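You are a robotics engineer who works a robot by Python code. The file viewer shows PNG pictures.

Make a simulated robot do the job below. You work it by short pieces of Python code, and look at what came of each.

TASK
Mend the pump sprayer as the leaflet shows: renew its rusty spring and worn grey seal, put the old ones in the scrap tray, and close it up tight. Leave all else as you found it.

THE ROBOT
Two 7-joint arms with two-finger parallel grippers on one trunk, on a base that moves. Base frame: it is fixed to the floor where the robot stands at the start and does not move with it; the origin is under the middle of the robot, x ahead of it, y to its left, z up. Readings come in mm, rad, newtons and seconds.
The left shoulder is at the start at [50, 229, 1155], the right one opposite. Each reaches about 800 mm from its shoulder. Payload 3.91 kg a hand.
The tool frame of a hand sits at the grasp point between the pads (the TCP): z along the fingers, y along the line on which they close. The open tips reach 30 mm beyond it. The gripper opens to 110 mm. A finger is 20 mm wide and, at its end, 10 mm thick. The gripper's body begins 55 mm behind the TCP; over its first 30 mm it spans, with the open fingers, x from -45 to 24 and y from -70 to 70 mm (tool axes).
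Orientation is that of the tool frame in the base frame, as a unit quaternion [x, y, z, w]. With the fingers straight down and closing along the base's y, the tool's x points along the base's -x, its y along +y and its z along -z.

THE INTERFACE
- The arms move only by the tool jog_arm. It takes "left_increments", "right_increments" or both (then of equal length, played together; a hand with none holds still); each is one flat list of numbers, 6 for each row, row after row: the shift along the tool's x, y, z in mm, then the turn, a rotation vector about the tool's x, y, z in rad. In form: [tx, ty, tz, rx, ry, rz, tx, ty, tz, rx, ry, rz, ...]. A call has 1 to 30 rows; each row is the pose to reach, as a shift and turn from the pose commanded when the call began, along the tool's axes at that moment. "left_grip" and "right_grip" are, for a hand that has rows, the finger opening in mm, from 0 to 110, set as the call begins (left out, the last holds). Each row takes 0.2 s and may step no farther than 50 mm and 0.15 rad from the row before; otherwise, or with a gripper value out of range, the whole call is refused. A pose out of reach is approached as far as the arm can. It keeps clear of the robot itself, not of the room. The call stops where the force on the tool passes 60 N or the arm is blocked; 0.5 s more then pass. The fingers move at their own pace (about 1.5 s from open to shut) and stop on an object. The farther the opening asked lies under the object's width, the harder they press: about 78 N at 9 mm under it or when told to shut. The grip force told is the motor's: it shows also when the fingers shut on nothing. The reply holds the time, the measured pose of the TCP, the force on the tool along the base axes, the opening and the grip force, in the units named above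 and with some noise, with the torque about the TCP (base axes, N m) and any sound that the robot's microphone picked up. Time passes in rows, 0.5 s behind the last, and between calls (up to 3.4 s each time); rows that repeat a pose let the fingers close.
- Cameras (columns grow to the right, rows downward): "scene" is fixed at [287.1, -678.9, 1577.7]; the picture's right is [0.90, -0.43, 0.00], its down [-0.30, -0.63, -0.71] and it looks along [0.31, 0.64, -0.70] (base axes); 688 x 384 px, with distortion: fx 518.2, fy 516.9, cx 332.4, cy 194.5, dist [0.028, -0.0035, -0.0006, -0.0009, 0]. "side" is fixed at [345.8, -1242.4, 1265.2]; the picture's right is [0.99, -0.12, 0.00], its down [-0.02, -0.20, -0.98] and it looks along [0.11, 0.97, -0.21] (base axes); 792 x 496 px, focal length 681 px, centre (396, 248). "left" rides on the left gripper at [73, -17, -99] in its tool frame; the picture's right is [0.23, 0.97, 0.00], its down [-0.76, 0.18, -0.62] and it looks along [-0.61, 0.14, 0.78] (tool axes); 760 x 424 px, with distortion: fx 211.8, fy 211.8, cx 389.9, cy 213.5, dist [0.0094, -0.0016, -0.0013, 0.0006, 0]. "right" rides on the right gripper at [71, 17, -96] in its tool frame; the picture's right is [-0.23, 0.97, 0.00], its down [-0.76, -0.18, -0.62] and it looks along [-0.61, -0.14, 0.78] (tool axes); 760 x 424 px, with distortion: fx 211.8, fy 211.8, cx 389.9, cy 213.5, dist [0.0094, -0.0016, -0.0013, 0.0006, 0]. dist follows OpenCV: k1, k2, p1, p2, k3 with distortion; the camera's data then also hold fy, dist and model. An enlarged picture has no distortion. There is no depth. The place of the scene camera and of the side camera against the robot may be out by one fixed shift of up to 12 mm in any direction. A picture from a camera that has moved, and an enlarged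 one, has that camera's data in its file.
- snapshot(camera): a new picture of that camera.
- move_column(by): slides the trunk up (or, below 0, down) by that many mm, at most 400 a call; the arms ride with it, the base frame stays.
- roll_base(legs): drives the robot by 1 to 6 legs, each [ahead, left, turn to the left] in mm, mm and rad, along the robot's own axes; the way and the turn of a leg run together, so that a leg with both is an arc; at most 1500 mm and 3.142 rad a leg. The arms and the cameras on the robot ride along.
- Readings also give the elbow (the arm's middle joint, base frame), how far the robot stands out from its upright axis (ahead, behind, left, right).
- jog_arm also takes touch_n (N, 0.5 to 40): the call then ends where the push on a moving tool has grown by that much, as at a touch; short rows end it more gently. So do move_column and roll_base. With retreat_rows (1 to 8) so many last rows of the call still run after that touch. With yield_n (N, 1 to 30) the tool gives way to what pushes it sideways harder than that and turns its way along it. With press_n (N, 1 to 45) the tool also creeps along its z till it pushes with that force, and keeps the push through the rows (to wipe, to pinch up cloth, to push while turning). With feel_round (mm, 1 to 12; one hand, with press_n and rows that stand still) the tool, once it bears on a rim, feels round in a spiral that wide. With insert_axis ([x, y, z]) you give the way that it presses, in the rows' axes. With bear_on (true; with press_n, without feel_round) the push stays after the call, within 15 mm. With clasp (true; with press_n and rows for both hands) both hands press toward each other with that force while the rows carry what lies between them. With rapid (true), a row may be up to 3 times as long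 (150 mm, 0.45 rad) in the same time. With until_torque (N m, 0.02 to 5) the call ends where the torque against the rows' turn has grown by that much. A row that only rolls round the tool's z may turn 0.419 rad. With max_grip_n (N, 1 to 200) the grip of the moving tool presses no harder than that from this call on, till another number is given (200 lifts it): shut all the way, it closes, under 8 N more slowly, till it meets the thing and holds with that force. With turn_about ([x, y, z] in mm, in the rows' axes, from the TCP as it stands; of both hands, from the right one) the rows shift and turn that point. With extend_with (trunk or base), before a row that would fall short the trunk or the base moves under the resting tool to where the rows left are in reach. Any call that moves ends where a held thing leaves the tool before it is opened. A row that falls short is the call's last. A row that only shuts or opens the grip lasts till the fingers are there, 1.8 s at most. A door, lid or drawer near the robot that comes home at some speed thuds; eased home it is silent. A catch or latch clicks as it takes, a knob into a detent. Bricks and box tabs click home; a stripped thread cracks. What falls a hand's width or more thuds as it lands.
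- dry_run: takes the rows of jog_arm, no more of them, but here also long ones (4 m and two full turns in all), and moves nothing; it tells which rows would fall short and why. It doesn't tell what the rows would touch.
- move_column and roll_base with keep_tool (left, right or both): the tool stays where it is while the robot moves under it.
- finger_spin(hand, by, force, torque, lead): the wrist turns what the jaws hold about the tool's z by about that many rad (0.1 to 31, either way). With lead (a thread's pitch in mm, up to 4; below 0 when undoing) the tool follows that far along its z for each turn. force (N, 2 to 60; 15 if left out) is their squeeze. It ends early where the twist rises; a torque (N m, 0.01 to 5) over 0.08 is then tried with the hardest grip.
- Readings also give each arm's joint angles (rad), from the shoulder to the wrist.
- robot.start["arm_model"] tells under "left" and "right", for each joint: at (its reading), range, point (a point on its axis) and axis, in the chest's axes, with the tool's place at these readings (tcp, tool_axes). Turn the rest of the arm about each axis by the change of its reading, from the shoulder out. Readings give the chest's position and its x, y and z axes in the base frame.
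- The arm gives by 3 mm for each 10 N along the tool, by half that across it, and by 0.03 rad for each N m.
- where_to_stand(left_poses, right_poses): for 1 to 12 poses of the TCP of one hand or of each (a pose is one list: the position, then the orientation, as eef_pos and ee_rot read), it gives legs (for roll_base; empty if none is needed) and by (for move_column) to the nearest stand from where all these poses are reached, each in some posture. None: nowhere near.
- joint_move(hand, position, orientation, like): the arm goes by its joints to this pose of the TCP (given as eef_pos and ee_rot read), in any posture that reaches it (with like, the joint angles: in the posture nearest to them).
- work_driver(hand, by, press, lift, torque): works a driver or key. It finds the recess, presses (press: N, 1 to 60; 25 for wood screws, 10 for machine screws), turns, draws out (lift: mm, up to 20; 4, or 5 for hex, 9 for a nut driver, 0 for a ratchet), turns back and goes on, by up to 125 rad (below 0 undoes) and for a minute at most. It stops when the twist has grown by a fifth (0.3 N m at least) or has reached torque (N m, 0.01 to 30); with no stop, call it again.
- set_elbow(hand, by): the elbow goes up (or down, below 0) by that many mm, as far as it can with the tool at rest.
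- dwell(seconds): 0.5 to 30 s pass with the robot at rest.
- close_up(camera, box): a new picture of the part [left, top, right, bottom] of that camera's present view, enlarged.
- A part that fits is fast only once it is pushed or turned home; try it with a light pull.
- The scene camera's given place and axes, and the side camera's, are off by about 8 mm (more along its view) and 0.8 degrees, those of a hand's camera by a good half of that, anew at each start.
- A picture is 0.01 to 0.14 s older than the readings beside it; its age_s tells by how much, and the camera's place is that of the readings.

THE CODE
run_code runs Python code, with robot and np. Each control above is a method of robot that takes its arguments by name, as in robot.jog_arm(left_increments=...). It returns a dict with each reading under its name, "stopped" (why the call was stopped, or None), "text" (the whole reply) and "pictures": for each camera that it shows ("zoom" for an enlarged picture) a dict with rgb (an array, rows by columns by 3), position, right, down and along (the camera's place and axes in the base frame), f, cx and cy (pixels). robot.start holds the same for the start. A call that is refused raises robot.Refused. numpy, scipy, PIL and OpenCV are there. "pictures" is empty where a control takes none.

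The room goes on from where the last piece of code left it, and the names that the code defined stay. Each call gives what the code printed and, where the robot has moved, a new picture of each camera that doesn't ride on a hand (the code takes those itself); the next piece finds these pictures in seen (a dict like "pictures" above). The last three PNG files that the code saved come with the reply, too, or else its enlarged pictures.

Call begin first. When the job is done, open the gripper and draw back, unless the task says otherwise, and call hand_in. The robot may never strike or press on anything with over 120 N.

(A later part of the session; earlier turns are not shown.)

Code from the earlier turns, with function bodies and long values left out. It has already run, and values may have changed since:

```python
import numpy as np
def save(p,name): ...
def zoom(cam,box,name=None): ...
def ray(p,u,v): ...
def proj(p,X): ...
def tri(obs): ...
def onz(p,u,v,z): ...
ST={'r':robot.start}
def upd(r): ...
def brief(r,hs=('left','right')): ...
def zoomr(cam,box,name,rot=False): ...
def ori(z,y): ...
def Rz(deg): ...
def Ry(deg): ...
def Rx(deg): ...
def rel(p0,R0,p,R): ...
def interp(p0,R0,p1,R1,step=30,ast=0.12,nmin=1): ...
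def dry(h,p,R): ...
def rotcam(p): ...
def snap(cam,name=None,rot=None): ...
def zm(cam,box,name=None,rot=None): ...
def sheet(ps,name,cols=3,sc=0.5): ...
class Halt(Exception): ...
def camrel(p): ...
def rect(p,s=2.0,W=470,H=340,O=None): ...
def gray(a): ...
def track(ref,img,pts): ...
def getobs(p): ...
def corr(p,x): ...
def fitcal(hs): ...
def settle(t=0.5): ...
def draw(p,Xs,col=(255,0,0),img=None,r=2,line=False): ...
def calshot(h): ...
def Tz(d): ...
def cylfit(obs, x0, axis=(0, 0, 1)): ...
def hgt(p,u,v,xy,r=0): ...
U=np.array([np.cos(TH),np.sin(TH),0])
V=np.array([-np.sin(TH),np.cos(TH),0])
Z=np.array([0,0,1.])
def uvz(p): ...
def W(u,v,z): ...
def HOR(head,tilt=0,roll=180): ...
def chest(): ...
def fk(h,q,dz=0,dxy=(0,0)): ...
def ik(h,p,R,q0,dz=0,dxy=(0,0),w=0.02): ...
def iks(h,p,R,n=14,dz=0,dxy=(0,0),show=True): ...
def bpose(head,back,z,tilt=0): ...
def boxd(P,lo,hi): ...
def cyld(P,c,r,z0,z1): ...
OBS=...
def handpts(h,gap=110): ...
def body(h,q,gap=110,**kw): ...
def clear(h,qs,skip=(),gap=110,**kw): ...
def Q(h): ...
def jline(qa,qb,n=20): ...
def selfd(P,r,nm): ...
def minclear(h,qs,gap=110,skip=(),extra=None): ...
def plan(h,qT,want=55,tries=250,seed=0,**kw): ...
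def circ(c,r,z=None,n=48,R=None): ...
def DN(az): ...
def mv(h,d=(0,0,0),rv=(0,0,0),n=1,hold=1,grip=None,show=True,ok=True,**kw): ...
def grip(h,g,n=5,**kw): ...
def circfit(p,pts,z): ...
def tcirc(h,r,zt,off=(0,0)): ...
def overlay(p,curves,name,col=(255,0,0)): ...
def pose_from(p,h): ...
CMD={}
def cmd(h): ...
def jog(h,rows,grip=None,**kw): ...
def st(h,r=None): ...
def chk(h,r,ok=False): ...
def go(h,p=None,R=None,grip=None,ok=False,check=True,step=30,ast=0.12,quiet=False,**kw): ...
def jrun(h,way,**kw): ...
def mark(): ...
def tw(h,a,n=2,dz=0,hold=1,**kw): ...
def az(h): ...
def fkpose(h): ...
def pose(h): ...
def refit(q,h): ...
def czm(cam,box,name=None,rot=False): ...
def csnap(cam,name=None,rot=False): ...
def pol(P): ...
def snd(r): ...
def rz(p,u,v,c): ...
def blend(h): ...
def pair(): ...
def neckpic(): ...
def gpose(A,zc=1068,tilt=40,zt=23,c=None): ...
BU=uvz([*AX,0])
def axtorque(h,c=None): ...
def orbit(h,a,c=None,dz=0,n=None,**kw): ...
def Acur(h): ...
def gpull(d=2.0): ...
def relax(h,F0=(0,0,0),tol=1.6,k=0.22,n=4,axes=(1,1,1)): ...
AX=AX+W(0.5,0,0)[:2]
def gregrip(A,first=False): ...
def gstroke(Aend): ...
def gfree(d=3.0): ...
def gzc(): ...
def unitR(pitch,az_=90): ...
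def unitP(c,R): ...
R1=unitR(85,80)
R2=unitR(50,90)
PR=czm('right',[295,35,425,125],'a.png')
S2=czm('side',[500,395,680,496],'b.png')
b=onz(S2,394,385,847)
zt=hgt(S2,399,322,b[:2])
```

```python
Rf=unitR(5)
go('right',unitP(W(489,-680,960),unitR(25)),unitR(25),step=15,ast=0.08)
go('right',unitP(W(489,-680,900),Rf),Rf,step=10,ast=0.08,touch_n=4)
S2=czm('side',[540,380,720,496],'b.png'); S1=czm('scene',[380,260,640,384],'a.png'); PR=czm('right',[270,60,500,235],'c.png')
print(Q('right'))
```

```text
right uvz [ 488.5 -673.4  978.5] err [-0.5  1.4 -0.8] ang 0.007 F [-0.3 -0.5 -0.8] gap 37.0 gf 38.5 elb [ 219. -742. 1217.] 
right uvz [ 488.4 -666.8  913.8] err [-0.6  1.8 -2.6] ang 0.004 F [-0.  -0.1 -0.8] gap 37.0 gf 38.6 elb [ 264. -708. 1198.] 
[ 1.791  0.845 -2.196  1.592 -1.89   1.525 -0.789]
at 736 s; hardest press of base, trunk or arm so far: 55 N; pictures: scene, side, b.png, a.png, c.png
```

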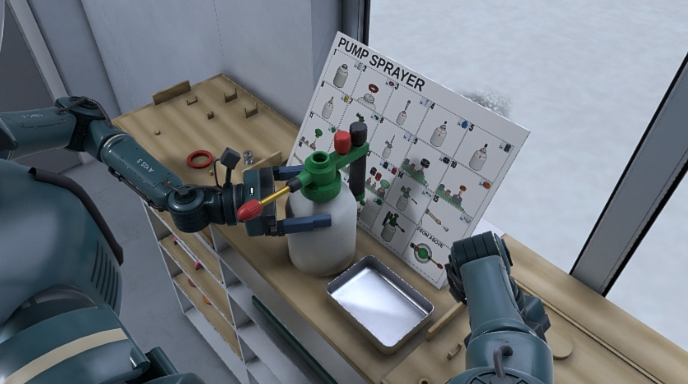

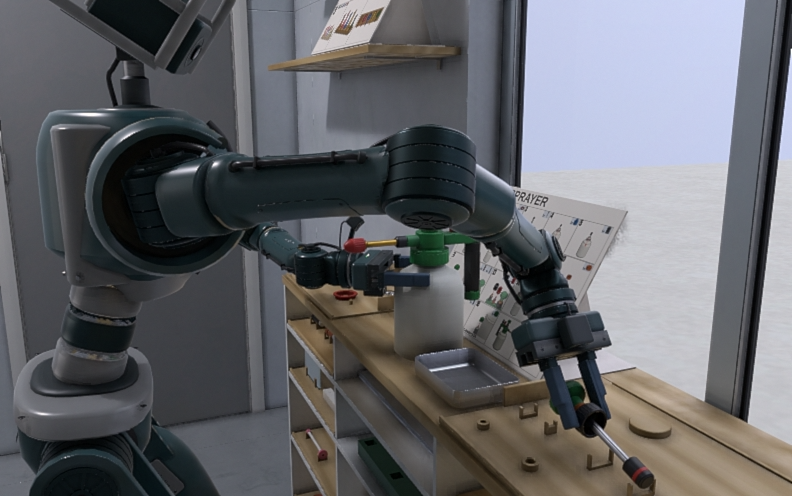

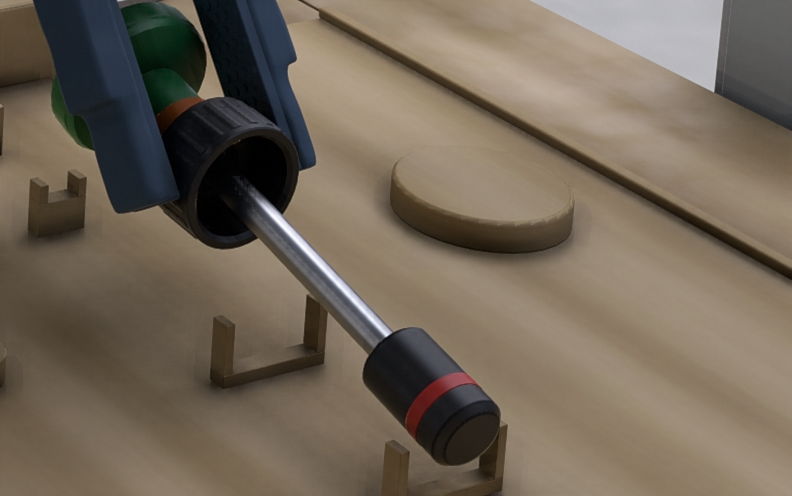

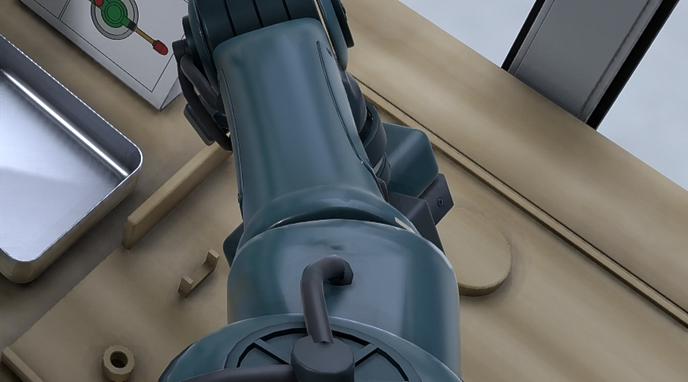

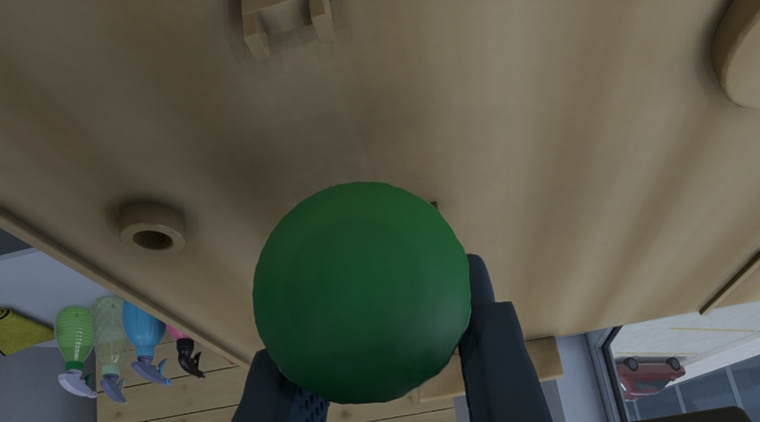

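```python
def onv(p,u,v,vv):
    o,d=ray(p,u,v); return o+d*(vv-o@V)/(d@V)
print('piston end',uvz(onv(S2,471,438,-787)),'gland mouth',uvz(onv(S2,247,190,-694)),'posts',uvz(onz(S2,397,445,865)),uvz(onz(S2,499,422,865)))
go('right',unitP(W(488.5,-680,885),Rf),Rf,step=3,touch_n=2.5,ok=True)
S2=czm('side',[540,380,720,496],'b.png')
```

```text
piston end [ 489. -787.  868.] gland mouth [ 492.7 -694.   891.8] posts [ 473.3 -778.5  865. ] [ 504.9 -780.1  865. ]
right uvz [ 489.1 -670.2  903.8] err [ 0.6 -1.6  2.4] ang 0.008 F [ 0.2  0.2 -0.6] gap 37.0 gf 39.5 elb [ 266. -706. 1195.]
at 739 s; hardest press of base, trunk or arm so far: 55 N; pictures: scene, side, b.png
```

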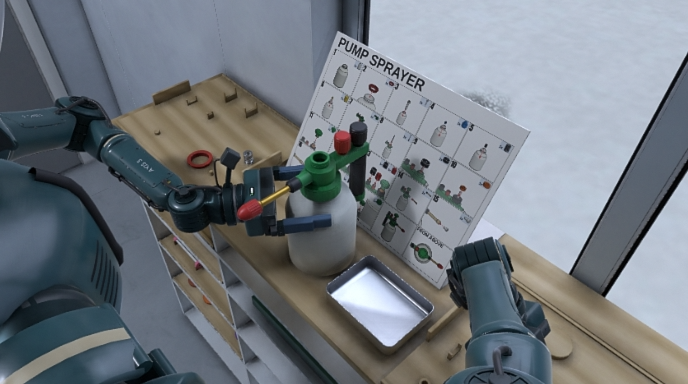

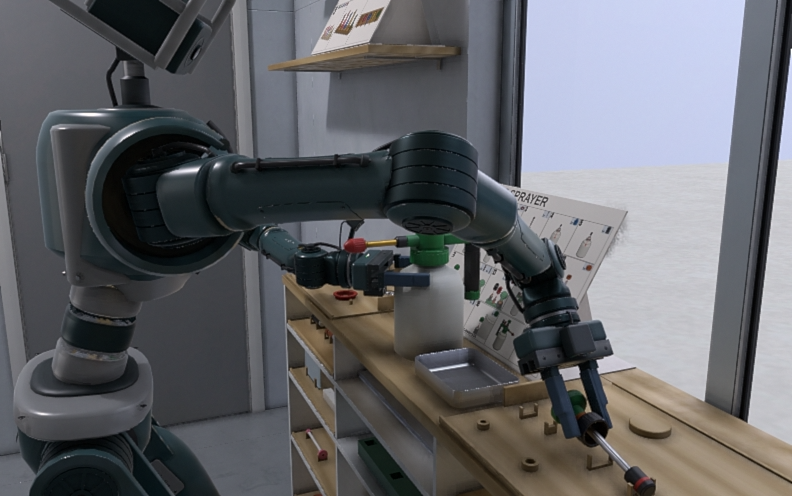

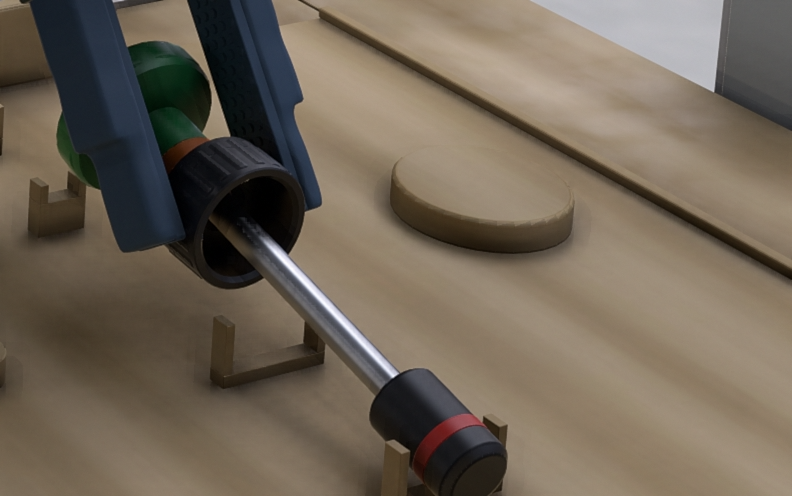

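```python
go('right',unitP(W(488.5,-678,864),Rf),Rf,step=2,touch_n=2.5,ok=True)
S2=czm('side',[540,380,720,496],'a.png')
ULAY=pose('right'); print(uvz(ULAY[0]+20*ULAY[1].apply([0,0,1])))
```

```text
right uvz [ 489.1 -666.3  884.2] err [0.6 0.2 3.9] ang 0.003 F [-0.5 -0.1  1.7] gap 37.0 gf 39.0 elb [ 273. -706. 1186.] STOP stopped in row 12 (right hand): the force on the tool changed by as much as was 
[ 489.1 -677.7  867.8]
at 742 s; hardest press of base, trunk or arm so far: 55 N; pictures: scene, side, a.png
```

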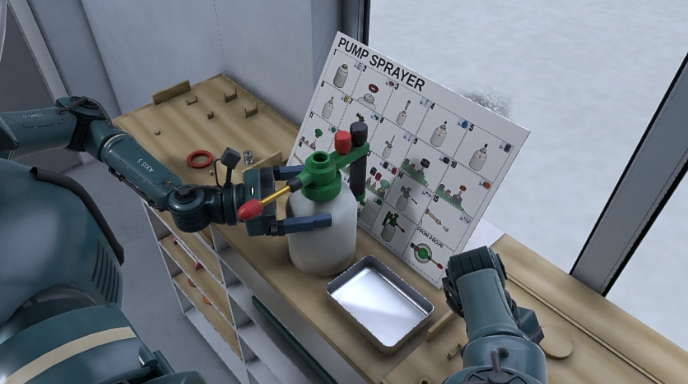

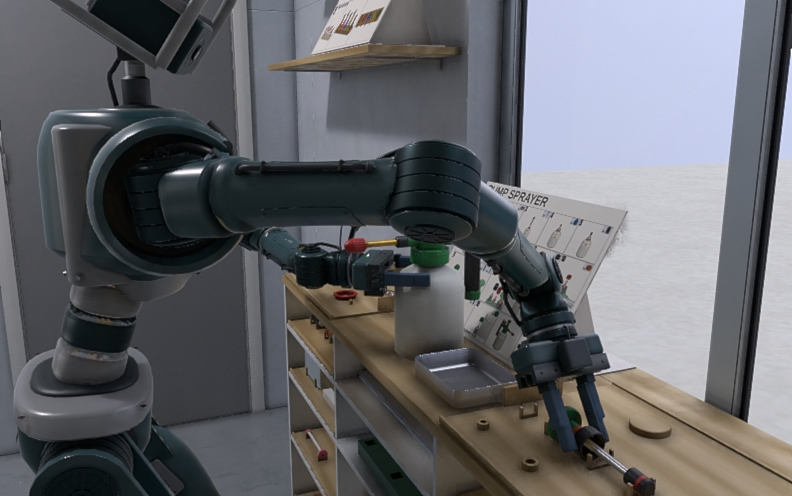

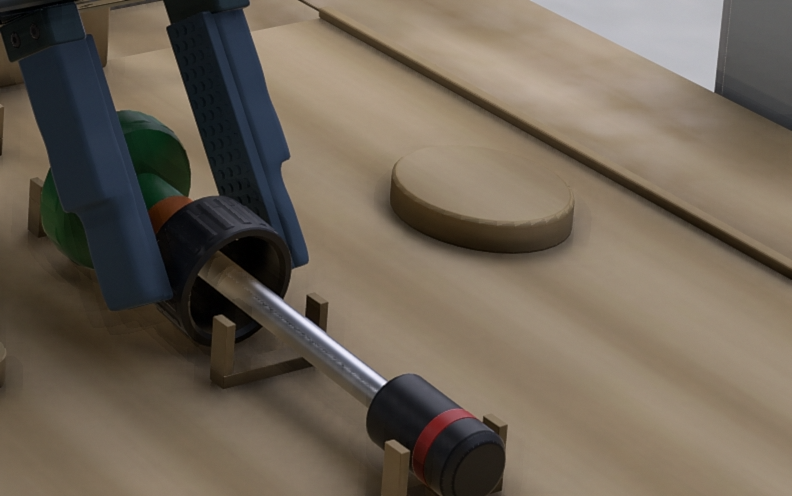

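```python
grip('right',58,n=4); CMD.pop('right',None)
t,R=pose('right'); go('right',t-60*R.apply([0,0,1])+Z*10,R,step=12)
S2=czm('side',[540,380,720,496],'a.png')
go('right',W(480,-560,1100),DN(90),step=25)
OBS['head']=lambda P:np.minimum.reduce([cyld(P,BU,26,1000,1072),boxd(P,[BU[0]-150,BU[1]-18,1027],[BU[0],BU[1]+14,1055]),boxd(P,[BU[0],BU[1]-15,930],[BU[0]+95,BU[1]+18,1090])])
go('right',W(475,-420,1160),DN(50),step=25)
go('right',[*AX,1150],DN(2),step=25,grip=64)
PR=czm('right',[280,60,500,235],'b.png'); print(Q('right')); st('left')
```

```text
right uvz [ 488.1 -665.9  884.5] F [0.  0.2 0.2] T [-0.04  0.04  0.01] gap 58.0 gf 0.0 
right uvz [ 486.6 -631.4  944.4] err [-1.5  0.3  0.6] ang 0.001 F [ 0.1  0.3 -0.1] gap 58.0 gf 0.1 elb [ 270. -698. 1209.] 
right uvz [ 477.  -559.1 1099.3] err [-3.   0.9 -0.7] ang 0.005 F [-0.  -0.1  0.5] gap 58.0 gf 0.1 elb [ 228. -724. 1249.] 
right uvz [ 477.6 -420.5 1159.9] err [ 2.6 -0.5 -0.1] ang 0.004 F [0.3 0.4 0.2] gap 58.0 gf 0.1 elb [ 277. -637. 1305.] 
right uvz [ 473.9 -272.3 1148.6] err [ 1.9  1.4 -1.4] ang 0.003 F [-0.3 -0.1 -0.2] gap 63.9 gf 0.0 elb [ 308. -520. 1330.] 
[ 2.162  0.171 -1.873  1.307 -0.962  1.564  1.002]
left uvz [ 458.4 -263.5  987.4] F [-0.7 -0.5  3.3] T [-0.06 -0.06 -0.01] gap 103.0 gf 74.3
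at 753 s; hardest press of base, trunk or arm so far: 55 N; pictures: scene, side, a.png, b.png
```

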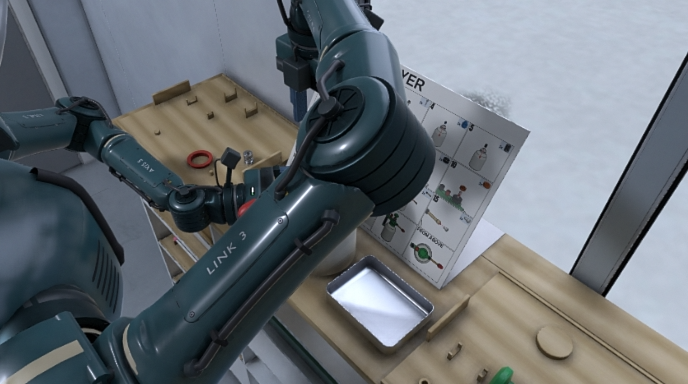

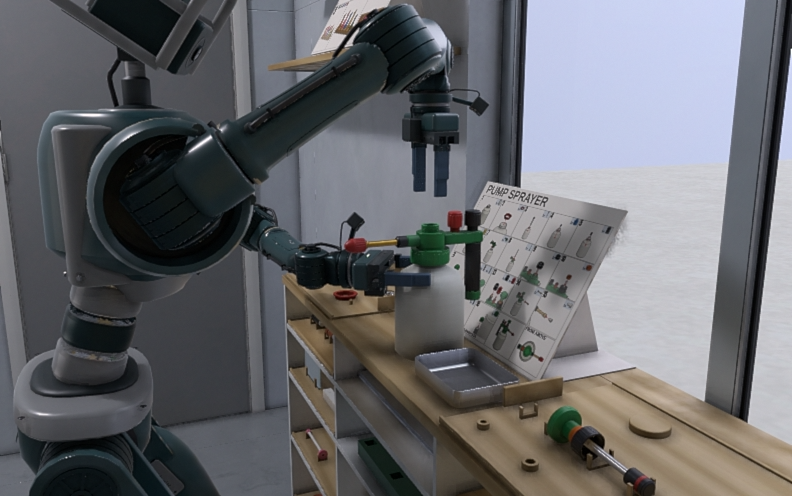

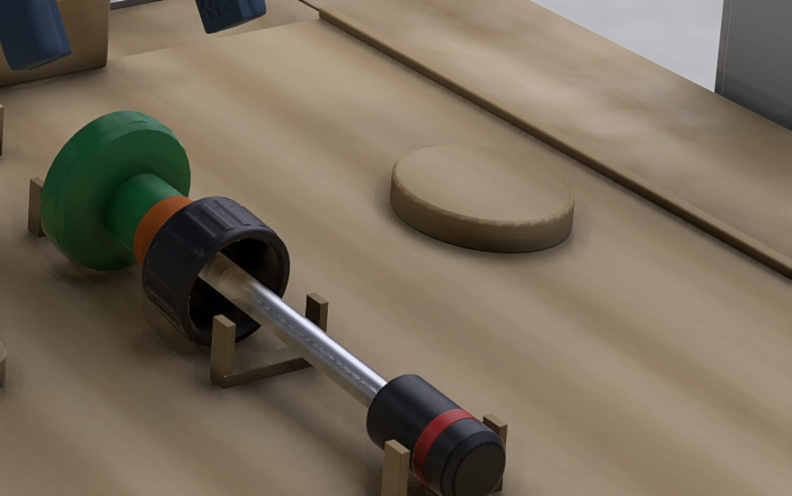

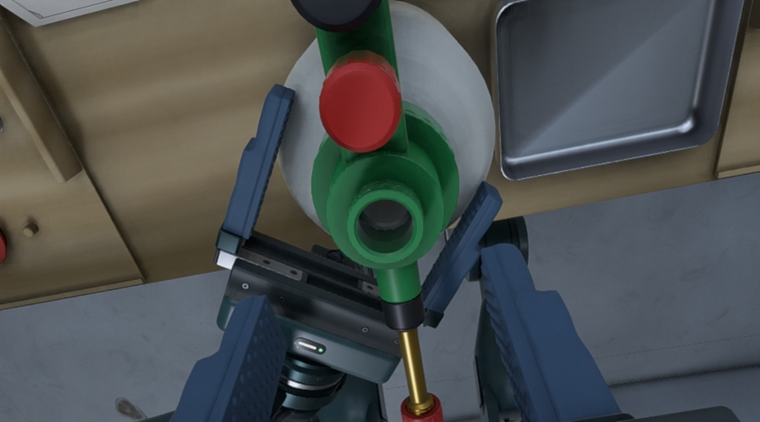

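```python
kc=circfit(PR,[(347,228),(423,228),(385,267),(385,190),(358,255),(412,255)],1068); print(kc,uvz([*kc[0][:2],0])); c=kc[0][:2]
print('red',pol(onz(PR,359,105,1086)),'lance',pol(onz(PR,419,395,1040)))
AX=c.copy(); BU=uvz([*AX,0])
go('right',[*AX,1061],DN(2),step=10,touch_n=4)
PR=czm('right',[310,100,470,240]); tz=pose('right')[0][2]
overlay(PR,[tcirc('right',24,tz-1054),tcirc('right',15,tz-1068),tcirc('right',33,tz-1026)],'b.png')
```

```text
(array([ 531.1, -130.1,   15.2]), np.float64(0.6)) [ 472.8 -274.8    0. ]
red (48.3, -1.4) lance (111.8, 179.1)
right uvz [ 472.1 -275.8 1061. ] err [-0.6 -1.  -0. ] ang 0.002 F [0.2 0.2 0.1] gap 63.9 gf 0.1 elb [ 322. -533. 1296.]
at 758 s; hardest press of base, trunk or arm so far: 55 N; pictures: scene, side, b.png
```

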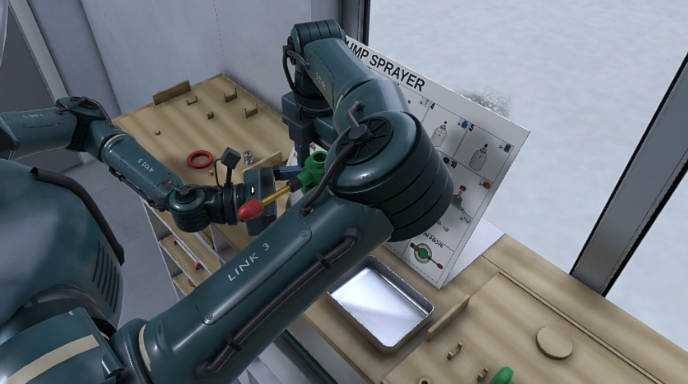

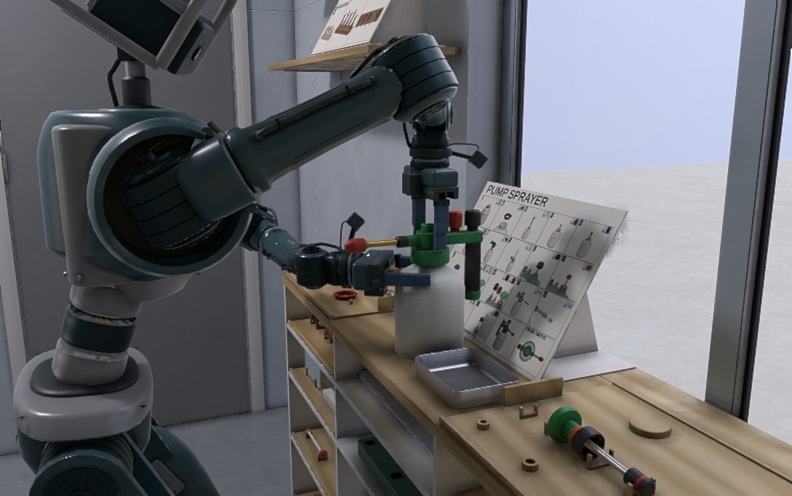

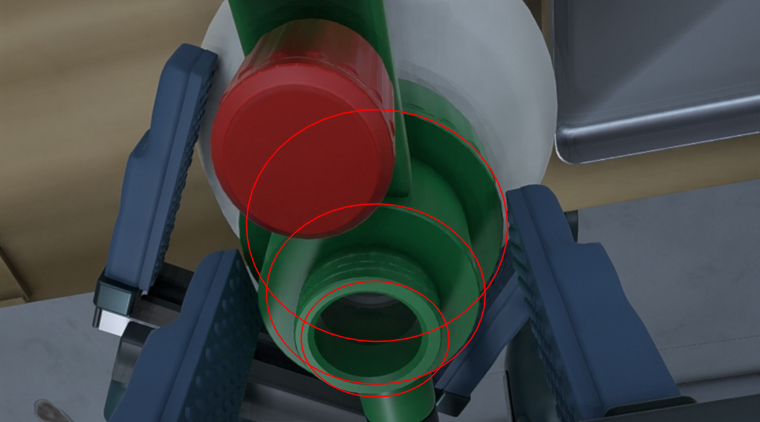

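```python
r=jog('right',[[0.3,-1.4,0,0,0,0]]*2); chk('right',r)
grip('right',30,n=6); settle(); print(relax('right'))
mv('left',-Z*6,n=3); settle(); st('left'); st('right')
M=[neckpic()]
for k in range(6):
    r=tw('right',0.03); settle(); print(az('right'),r['stopped']); st('right'); M.append(neckpic())
    if abs(ST['r']['right_wrist_torque'][2])>1.0: break
st('left'); sheet([M[0],M[-1]],'a.png',cols=2,sc=0.8)
```

```text
right uvz [ 472.  -275.  1060.2] F [-0.8 -0.  -0. ] T [0.01 0.01 0.01] gap 46.8 gf 77.9 
[-0.7  0.4  0.2]
left uvz [ 458.4 -263.7  986.7] F [ 0.3  1.4 15.3] T [-0.09  0.02 -0.11] gap 102.9 gf 73.8 
left uvz [ 458.4 -263.7  986.7] F [ 0.3  2.  14. ] T [-0.04  0.01  0.01] gap 102.9 gf 73.3 
right uvz [ 471.8 -275.1 1060.2] F [-0.1 -0.6  0.1] T [ 0.02 -0.03  0.02] gap 46.8 gf 78.3 
2.3 None
right uvz [ 471.9 -275.9 1060.9] F [-0.8  1.1  0.6] T [-0.01 -0.02 -0.5 ] gap 46.8 gf 78.6 
3.1 None
right uvz [ 472.1 -274.7 1061.6] F [-0.7  2.6 -2.2] T [-0.    0.03 -0.97] gap 46.8 gf 77.6 
4.0 None
right uvz [ 472.  -274.3 1061.2] F [ 0.6  2.9 -2.6] T [ 0.    0.01 -1.49] gap 46.8 gf 77.8 
left uvz [ 458.1 -263.7  987.3] F [-2.5 -3.5 15.8] T [-0.11 -0.04  1.31] gap 102.9 gf 73.1
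at 766 s; hardest press of base, trunk or arm so far: 55 N; pictures: scene, side, a.png
```

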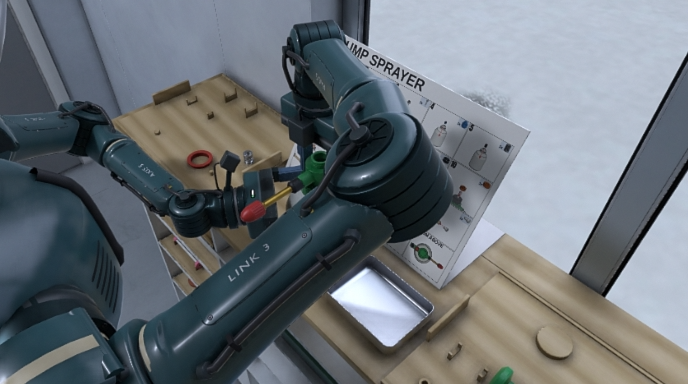

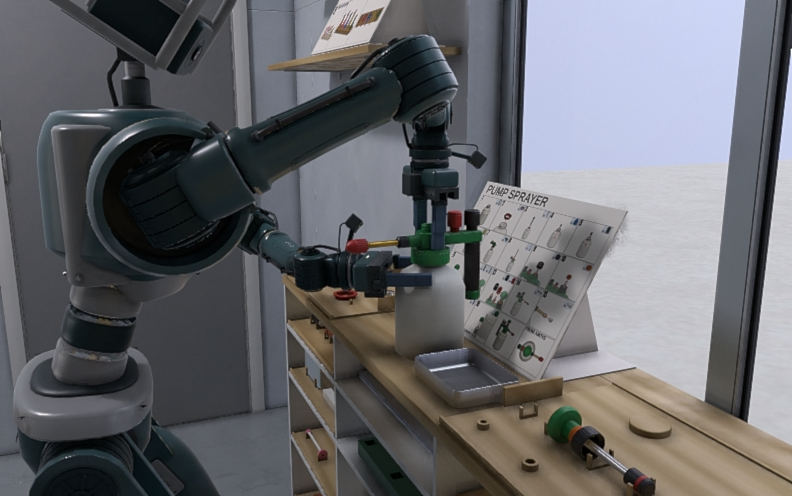

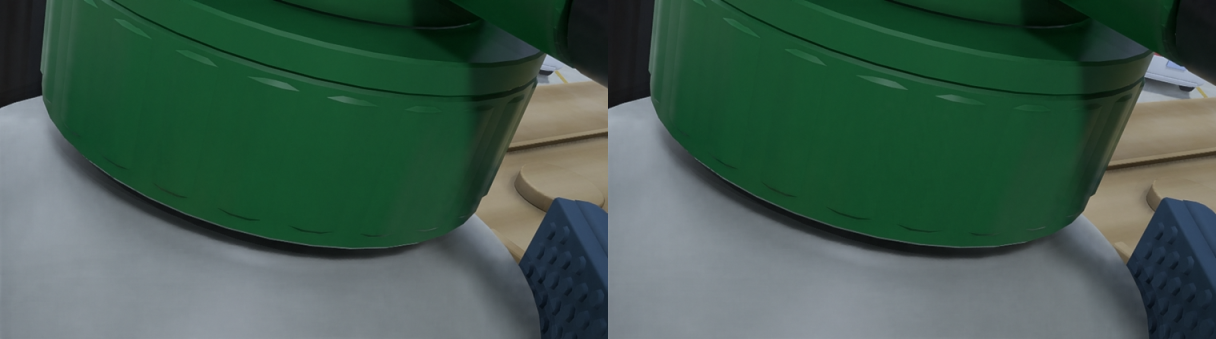

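```python
settle(); st('right'); st('left')
for k in range(8):
    r=tw('right',-0.02); settle(); print(az('right'),ST['r']['right_wrist_torque'][2])
    if ST['r']['right_wrist_torque'][2]>0.45: break
M=[neckpic()]
while ST['r']['right_wrist_torque'][2]>0.15:
    tw('right',0.015); settle()
st('right'); st('left')
for k in range(8):
    mv('right',Z*3,n=2,show=False); settle(); st('right')
    if k%2==0: mv('left',-Z*4,n=2,show=False); settle()
    if ST['r']['right_mean force'][2]<-33: break
st('right'); st('left')
M.append(neckpic()); sheet(M,'a.png',cols=2,sc=0.8)
```

```text
right uvz [ 472.  -274.2 1061.2] F [ 1.3  2.8 -2.1] T [-0.03 -0.03 -1.48] gap 46.8 gf 77.5 
left uvz [ 458.1 -263.6  987.3] F [-2.5 -3.8 15.6] T [-0.15 -0.08  1.29] gap 102.9 gf 73.9 
3.9 -1.18
3.3 -0.86
2.8 -0.45
2.2 -0.18
1.6 0.29
1.1 0.52
right uvz [ 472.1 -275.4 1060.8] F [-1.4  0.5 -3.3] T [ 0.06 -0.01  0.05] gap 46.8 gf 78.4 
left uvz [ 457.9 -263.4  986.9] F [ 0.6  0.5 15.3] T [-0.1  -0.09 -0.12] gap 103.1 gf 73.7 
right uvz [ 472.2 -275.8 1060.9] F [-1.4  1.9 -8.1] T [ 0.05 -0.02  0.03] gap 46.8 gf 77.5 
right uvz [ 472.2 -275.7 1060.9] F [  0.2   0.5 -17.1] T [-0.02 -0.04  0.07] gap 46.8 gf 78.1 
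right uvz [ 471.3 -276.4 1063.2] F [  0.8  -0.9 -24. ] T [-0.1  -0.23  0.05] gap 46.8 gf 77.6 
right uvz [ 473.3 -276.6 1061.3] F [ -0.1  -0.3 -31.7] T [-0.1  -0.24  0.04] gap 46.8 gf 78.1 
right uvz [ 474.2 -276.3 1062.3] F [ -1.2   0.  -39.2] T [-0.07 -0.26  0.04] gap 46.8 gf 78.1 
right uvz [ 473.6 -276.2 1061.8] F [ -0.4   2.2 -42.7] T [ 0.03 -0.31 -0.03] gap 46.8 gf 78.4 
left uvz [ 459.8 -264.5  987.1] F [ 0.3 -2.  38.2] T [-0.37 -0.16 -0.01] gap 103.0 gf 73.1
at 786 s; hardest press of base, trunk or arm so far: 55 N; pictures: scene, side, a.png
```

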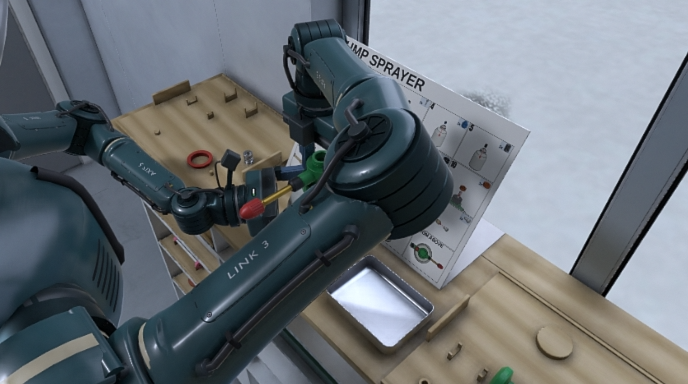

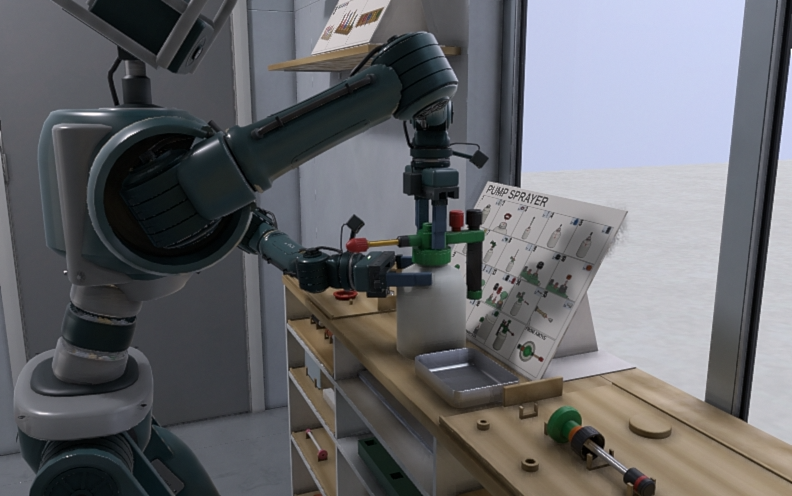

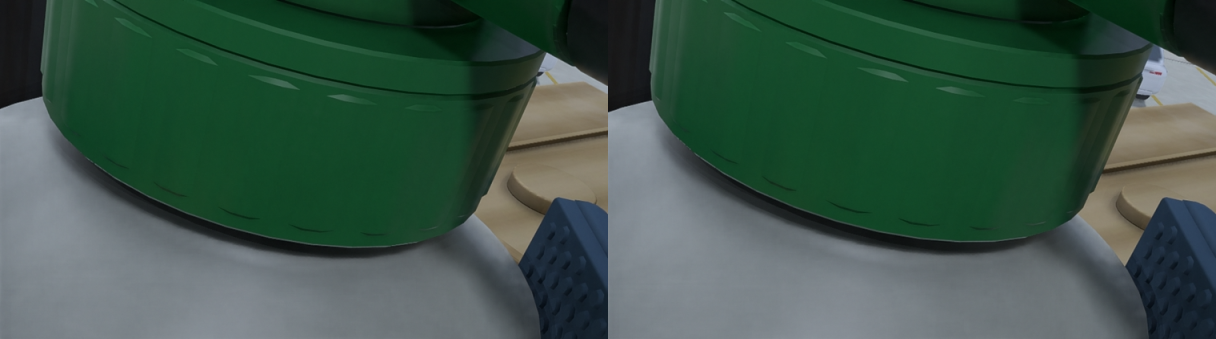

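```python
for k in range(4):
    mv('right',-Z*4,n=2,show=False); mv('left',Z*2.5,n=2,show=False); settle(); st('right')
    if ST['r']['right_mean force'][2]>-4: break
print(relax('right')); st('left')
grip('right',64); CMD.pop('right',None)
go('right',[*AX,1150],DN(2),step=15)
czm('left',[165,140,275,215],'a.png'); czm('left',[0,240,150,330],'b.png'); czm('side',[505,280,560,335],'c.png')
```

```text
right uvz [ 474.7 -275.2 1061.3] F [ -0.1   0.4 -35.4] T [ 0.03 -0.1   0.06] gap 46.8 gf 78.0 
right uvz [ 472.8 -275.3 1061.2] F [  1.6  -1.1 -27.4] T [ 0.   -0.02  0.05] gap 46.8 gf 78.0 
right uvz [ 472.7 -275.2 1061.1] F [  2.6  -1.3 -19.7] T [-0.06  0.06  0.03] gap 46.8 gf 78.0 
right uvz [ 472.6 -275.  1061.1] F [  1.4  -2.6 -11.5] T [-0.08  0.16  0.07] gap 46.8 gf 78.6 
[0.9 0.9 2.3]
left uvz [ 458.8 -264.6  987.3] F [ 1.9 -0.6 17.2] T [-0.24 -0.25 -0.01] gap 103.0 gf 71.8 
right uvz [ 473.6 -275.9 1058.6] F [0.1 0.2 0.3] T [-0.03  0.03 -0.02] gap 63.7 gf 0.0 
right uvz [ 472.2 -275.8 1150.3] err [-0.5 -1.   0.3] ang 0.002 F [ 0.1  0.5 -0.2] gap 63.7 gf 0.2 elb [ 308. -529. 1328.]
at 803 s; hardest press of base, trunk or arm so far: 55 N; pictures: scene, side, a.png, b.png, c.png
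```

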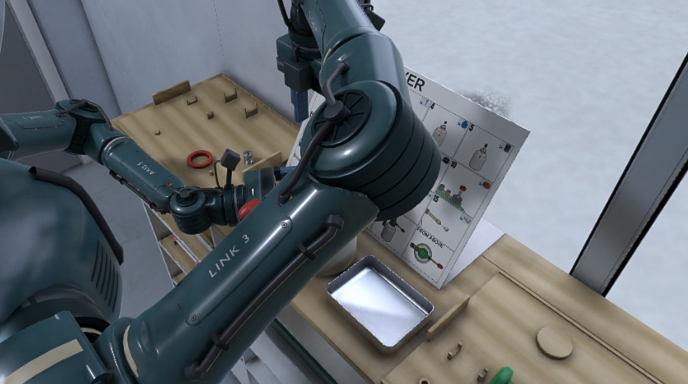

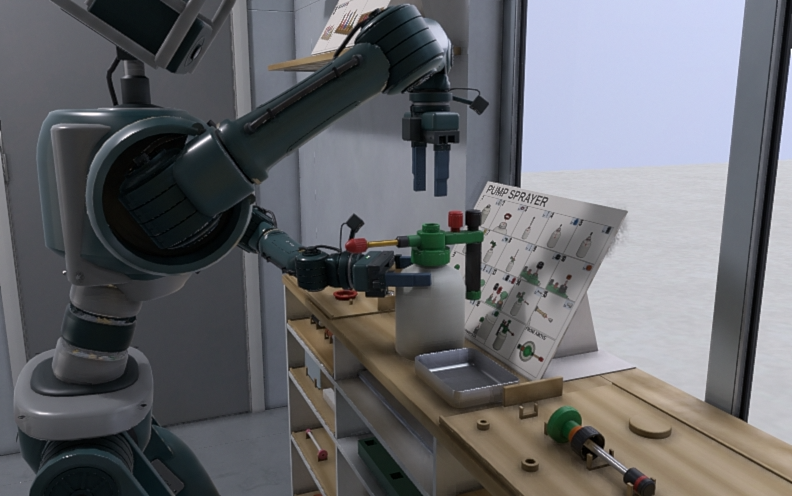

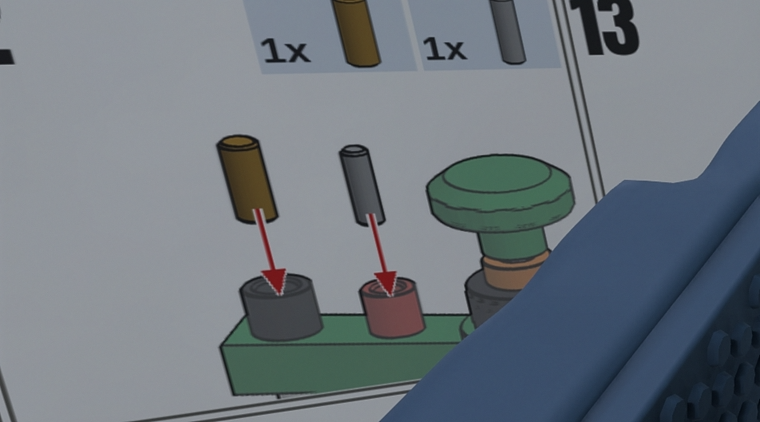

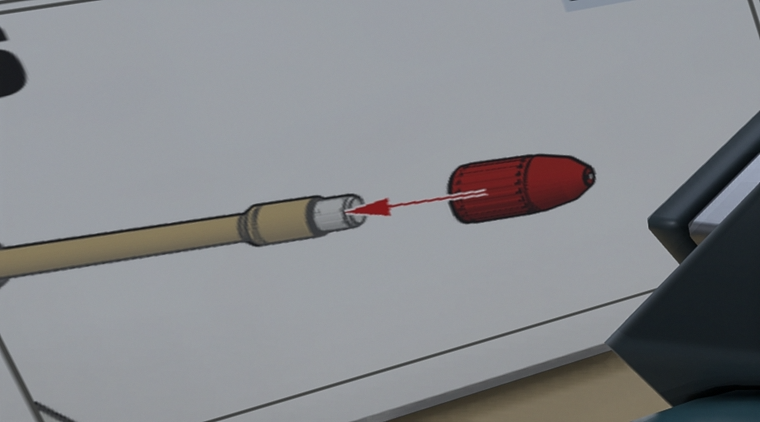

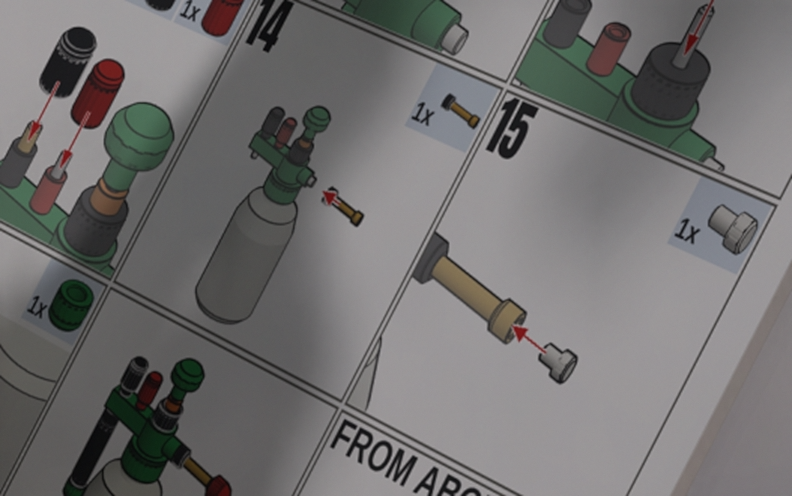

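```python
PR=czm('right',[280,60,500,235],'a.png')
kc=circfit(PR,[(347,228),(423,228),(385,267),(385,190)],1068); 
go('right',W(BU[0]-52,BU[1],1130),DN(-1),grip=44,step=15)
PR=czm('right',[290,60,490,235],'b.png')
```

```text
right uvz [ 420.8 -273.3 1129.3] err [-0.   1.5 -0.7] ang 0.004 F [-0.  -0.4  0.1] gap 43.9 gf 0.0 elb [ 297. -546. 1342.]
at 805 s; hardest press of base, trunk or arm so far: 55 N; pictures: scene, side, a.png, b.png
```

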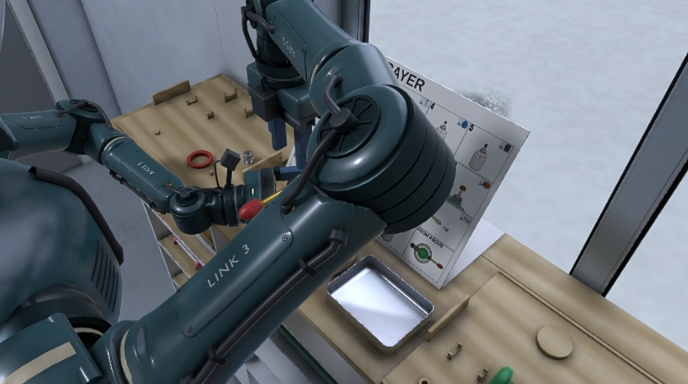

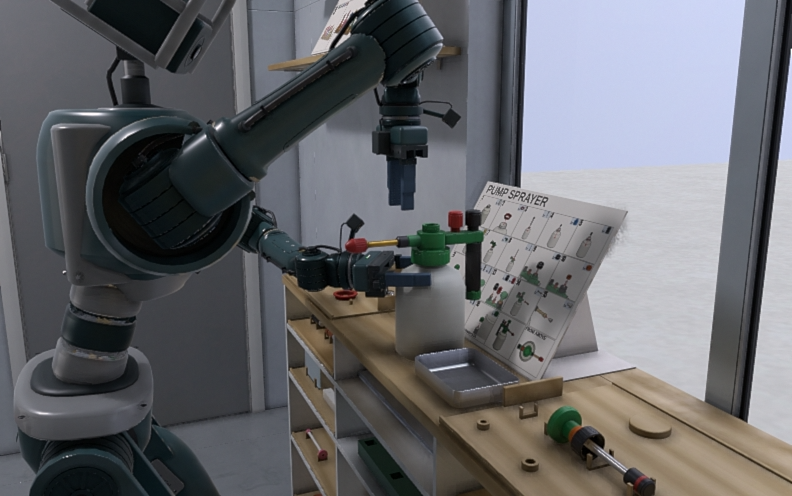

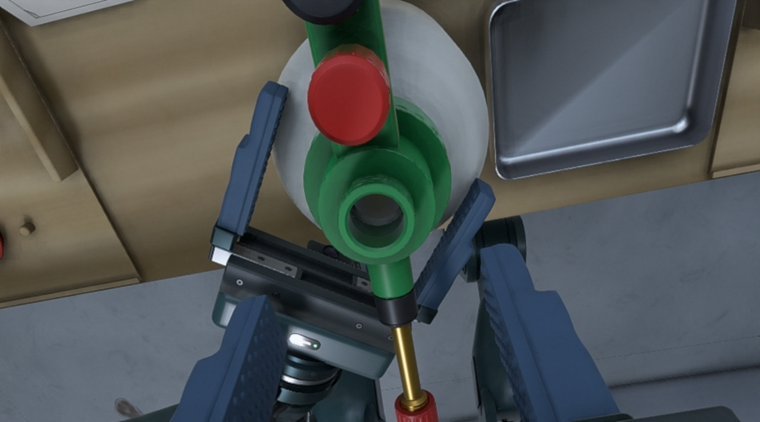

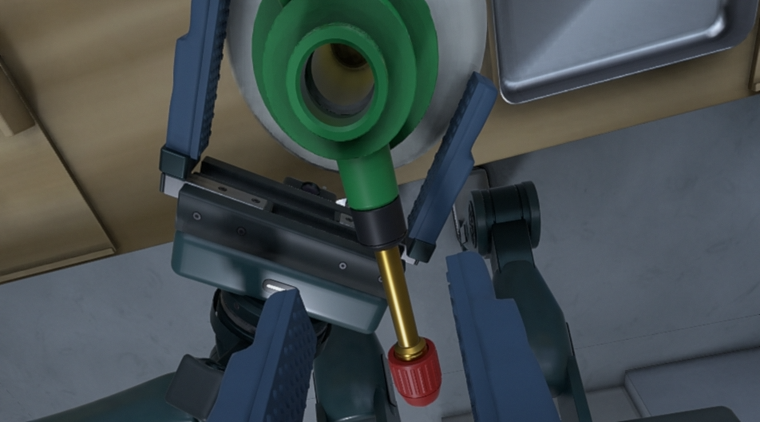

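```python
p1=onz(PR,376,208,1040); p2=onz(PR,385,250,1040); p3=onz(PR,408,345,1040); print(uvz(p1),uvz(p2),uvz(p3))
dl=(p3-p1)/np.linalg.norm(p3-p1); azl=np.degrees(np.arctan2(dl@V,dl@U)); print(azl)
pg=p1+dl*12.5
go('right',[*pg[:2],1060],DN(azl-180),step=8,touch_n=3)
grip('right',8,n=6); settle(); print(relax('right')); st('left')
def lancepic(): return czm('side',[340,215,460,275])
M=[lancepic()]; LPOS=pose('right')
for k in range(8):
    mv('right',dl*2,n=2,show=False); settle(); st('right'); f=-np.array(ST['r']['right_mean force'])@dl
    if f>22 or (k>2 and f<2): break
st('left'); M.append(lancepic()); sheet(M,'a.png',cols=2,sc=0.8)
```

```text
[ 426.1 -273.3 1040. ] [ 407.9 -272.4 1040. ] [ 358.  -271.2 1040. ]
178.22795234791533
right uvz [ 412.6 -272.5 1059.5] err [-1.   0.5 -0.5] ang 0.005 F [-0.1 -0.2  0.1] gap 43.9 gf 0.1 elb [ 309. -547. 1321.] 
right uvz [ 412.9 -274.  1058.9] F [ 0.2 -2.1 -0. ] T [-0.03  0.03 -0.03] gap 18.7 gf 78.4 
[0.8 3.1 0.7]
left uvz [ 457.7 -264.3  987.6] F [ 0.5 -1.2 17.4] T [-0.12 -0.24  0.13] gap 103.0 gf 71.7 
right uvz [ 411.7 -274.1 1060. ] F [6.1 3.6 0.1] T [ 0.03 -0.07  0.08] gap 18.7 gf 78.4 
right uvz [ 411.3 -274.1 1059.9] F [ 7.1  3.9 -0.1] T [ 0.02 -0.04  0.07] gap 18.7 gf 77.7 
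right uvz [ 410.5 -274.9 1060. ] F [9.6 3.7 0. ] T [ 0.08 -0.17  0.03] gap 18.7 gf 78.4 
right uvz [ 410.  -274.4 1059. ] F [11.9  3.1  0.1] T [ 0.06 -0.18 -0.02] gap 18.7 gf 78.3 
  >> heard pop
right uvz [ 402.9 -274.9 1060.4] F [-1.4 -0.  -1.1] T [-0.    0.06  0.  ] gap 18.7 gf 78.1 
left uvz [ 458.  -264.8  986.9] F [-0.6 -1.8 17. ] T [-0.23 -0.22  0.08] gap 102.8 gf 71.8
at 823 s; hardest press of base, trunk or arm so far: 55 N; pictures: scene, side, a.png
```

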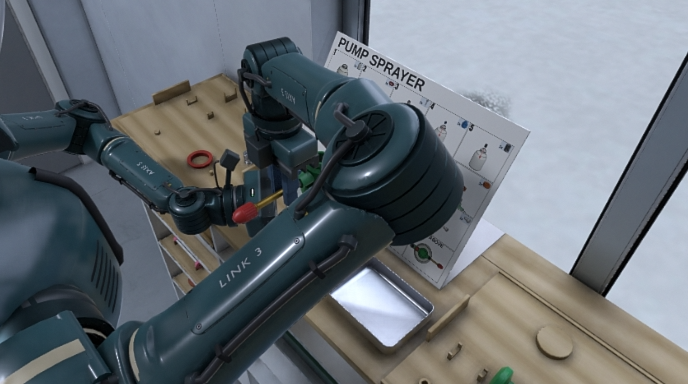

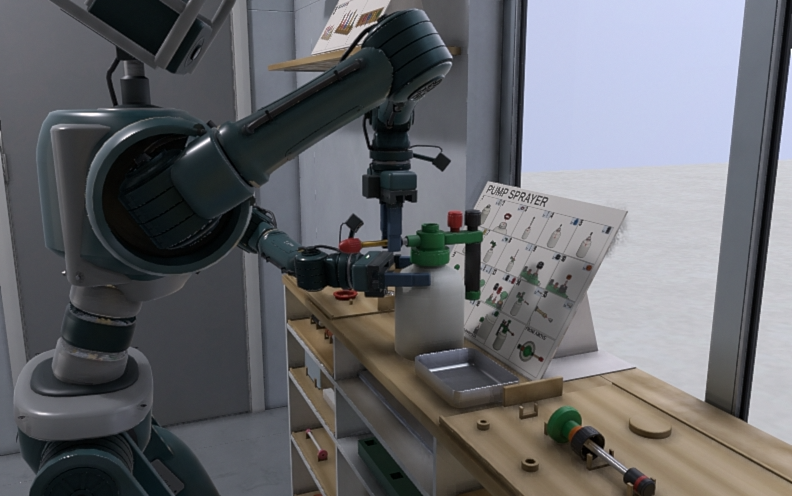

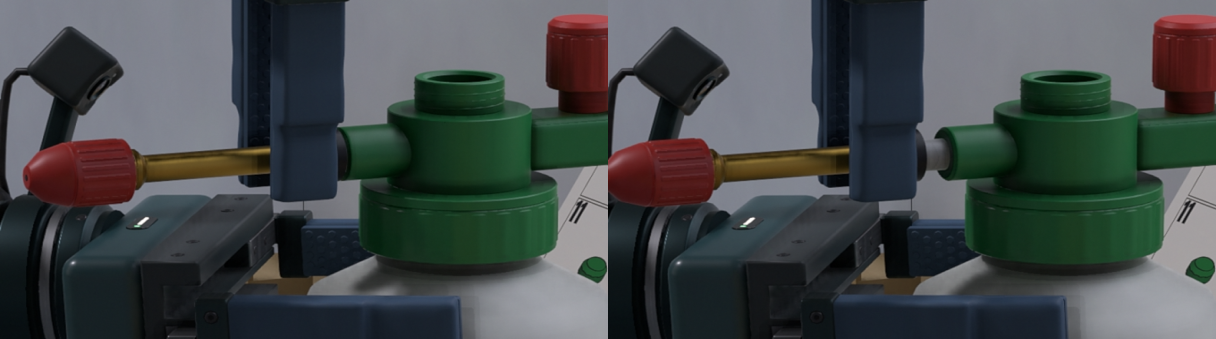

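```python
print('lance home',uvz(LPOS[0]),azl)
mv('right',dl*16,n=4,touch_n=4); settle()
LSP=czm('side',[385,225,425,255],'a.png'); LG=czm('right',[320,110,440,235],'b.png')
go('right',pose('right')[0]+Z*90,step=15)
go('right',W(440,-480,1130),DN(50),step=25)
go('right',W(547,-565,960),DN(90),step=25)
go('right',W(547,-565,892),DN(90),step=12,touch_n=3)
go('right',W(547,-565,872),DN(90),step=2,touch_n=2.5,ok=True)
czm('side',[490,350,660,460],'c.png')
```

```text
lance home [ 413.3 -274.4 1059.4] 178.22795234791533
right uvz [ 387.  -272.1 1061. ] F [-0.7 -0.2  0.4] T [ 0.   -0.03  0.  ] gap 18.7 gf 78.0 
right uvz [ 386.3 -272.6 1152.3] err [-0.5 -0.3  1.7] ang 0.003 F [-0.2  0.3 -0.2] gap 18.7 gf 77.6 elb [ 285. -555. 1354.] 
right uvz [ 439.8 -478.3 1131.7] err [-0.2  1.7  1.7] ang 0.008 F [ 0.2  0.1 -0.1] gap 18.7 gf 77.6 elb [ 241. -699. 1277.] 
right uvz [ 547.3 -564.6  958.1] err [ 0.3  0.4 -1.9] ang 0.005 F [-0.2 -0.1 -0.7] gap 18.7 gf 78.2 elb [ 281. -693. 1194.] 
right uvz [ 547.7 -565.9  892.2] err [ 0.7 -0.9  0.2] ang 0.004 F [-0.2  1.  -0. ] gap 18.7 gf 77.7 elb [ 289. -684. 1169.] 
right uvz [ 547.2 -566.1  876. ] err [ 0.2 -1.1  4. ] ang 0.004 F [-1.2 -1.6  1.6] gap 18.7 gf 78.1 elb [ 289. -685. 1164.] STOP stopped in row 11 (right hand): the force on the tool changed by as much as was
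at 839 s; hardest press of base, trunk or arm so far: 55 N; pictures: scene, side, a.png, b.png, c.png
```

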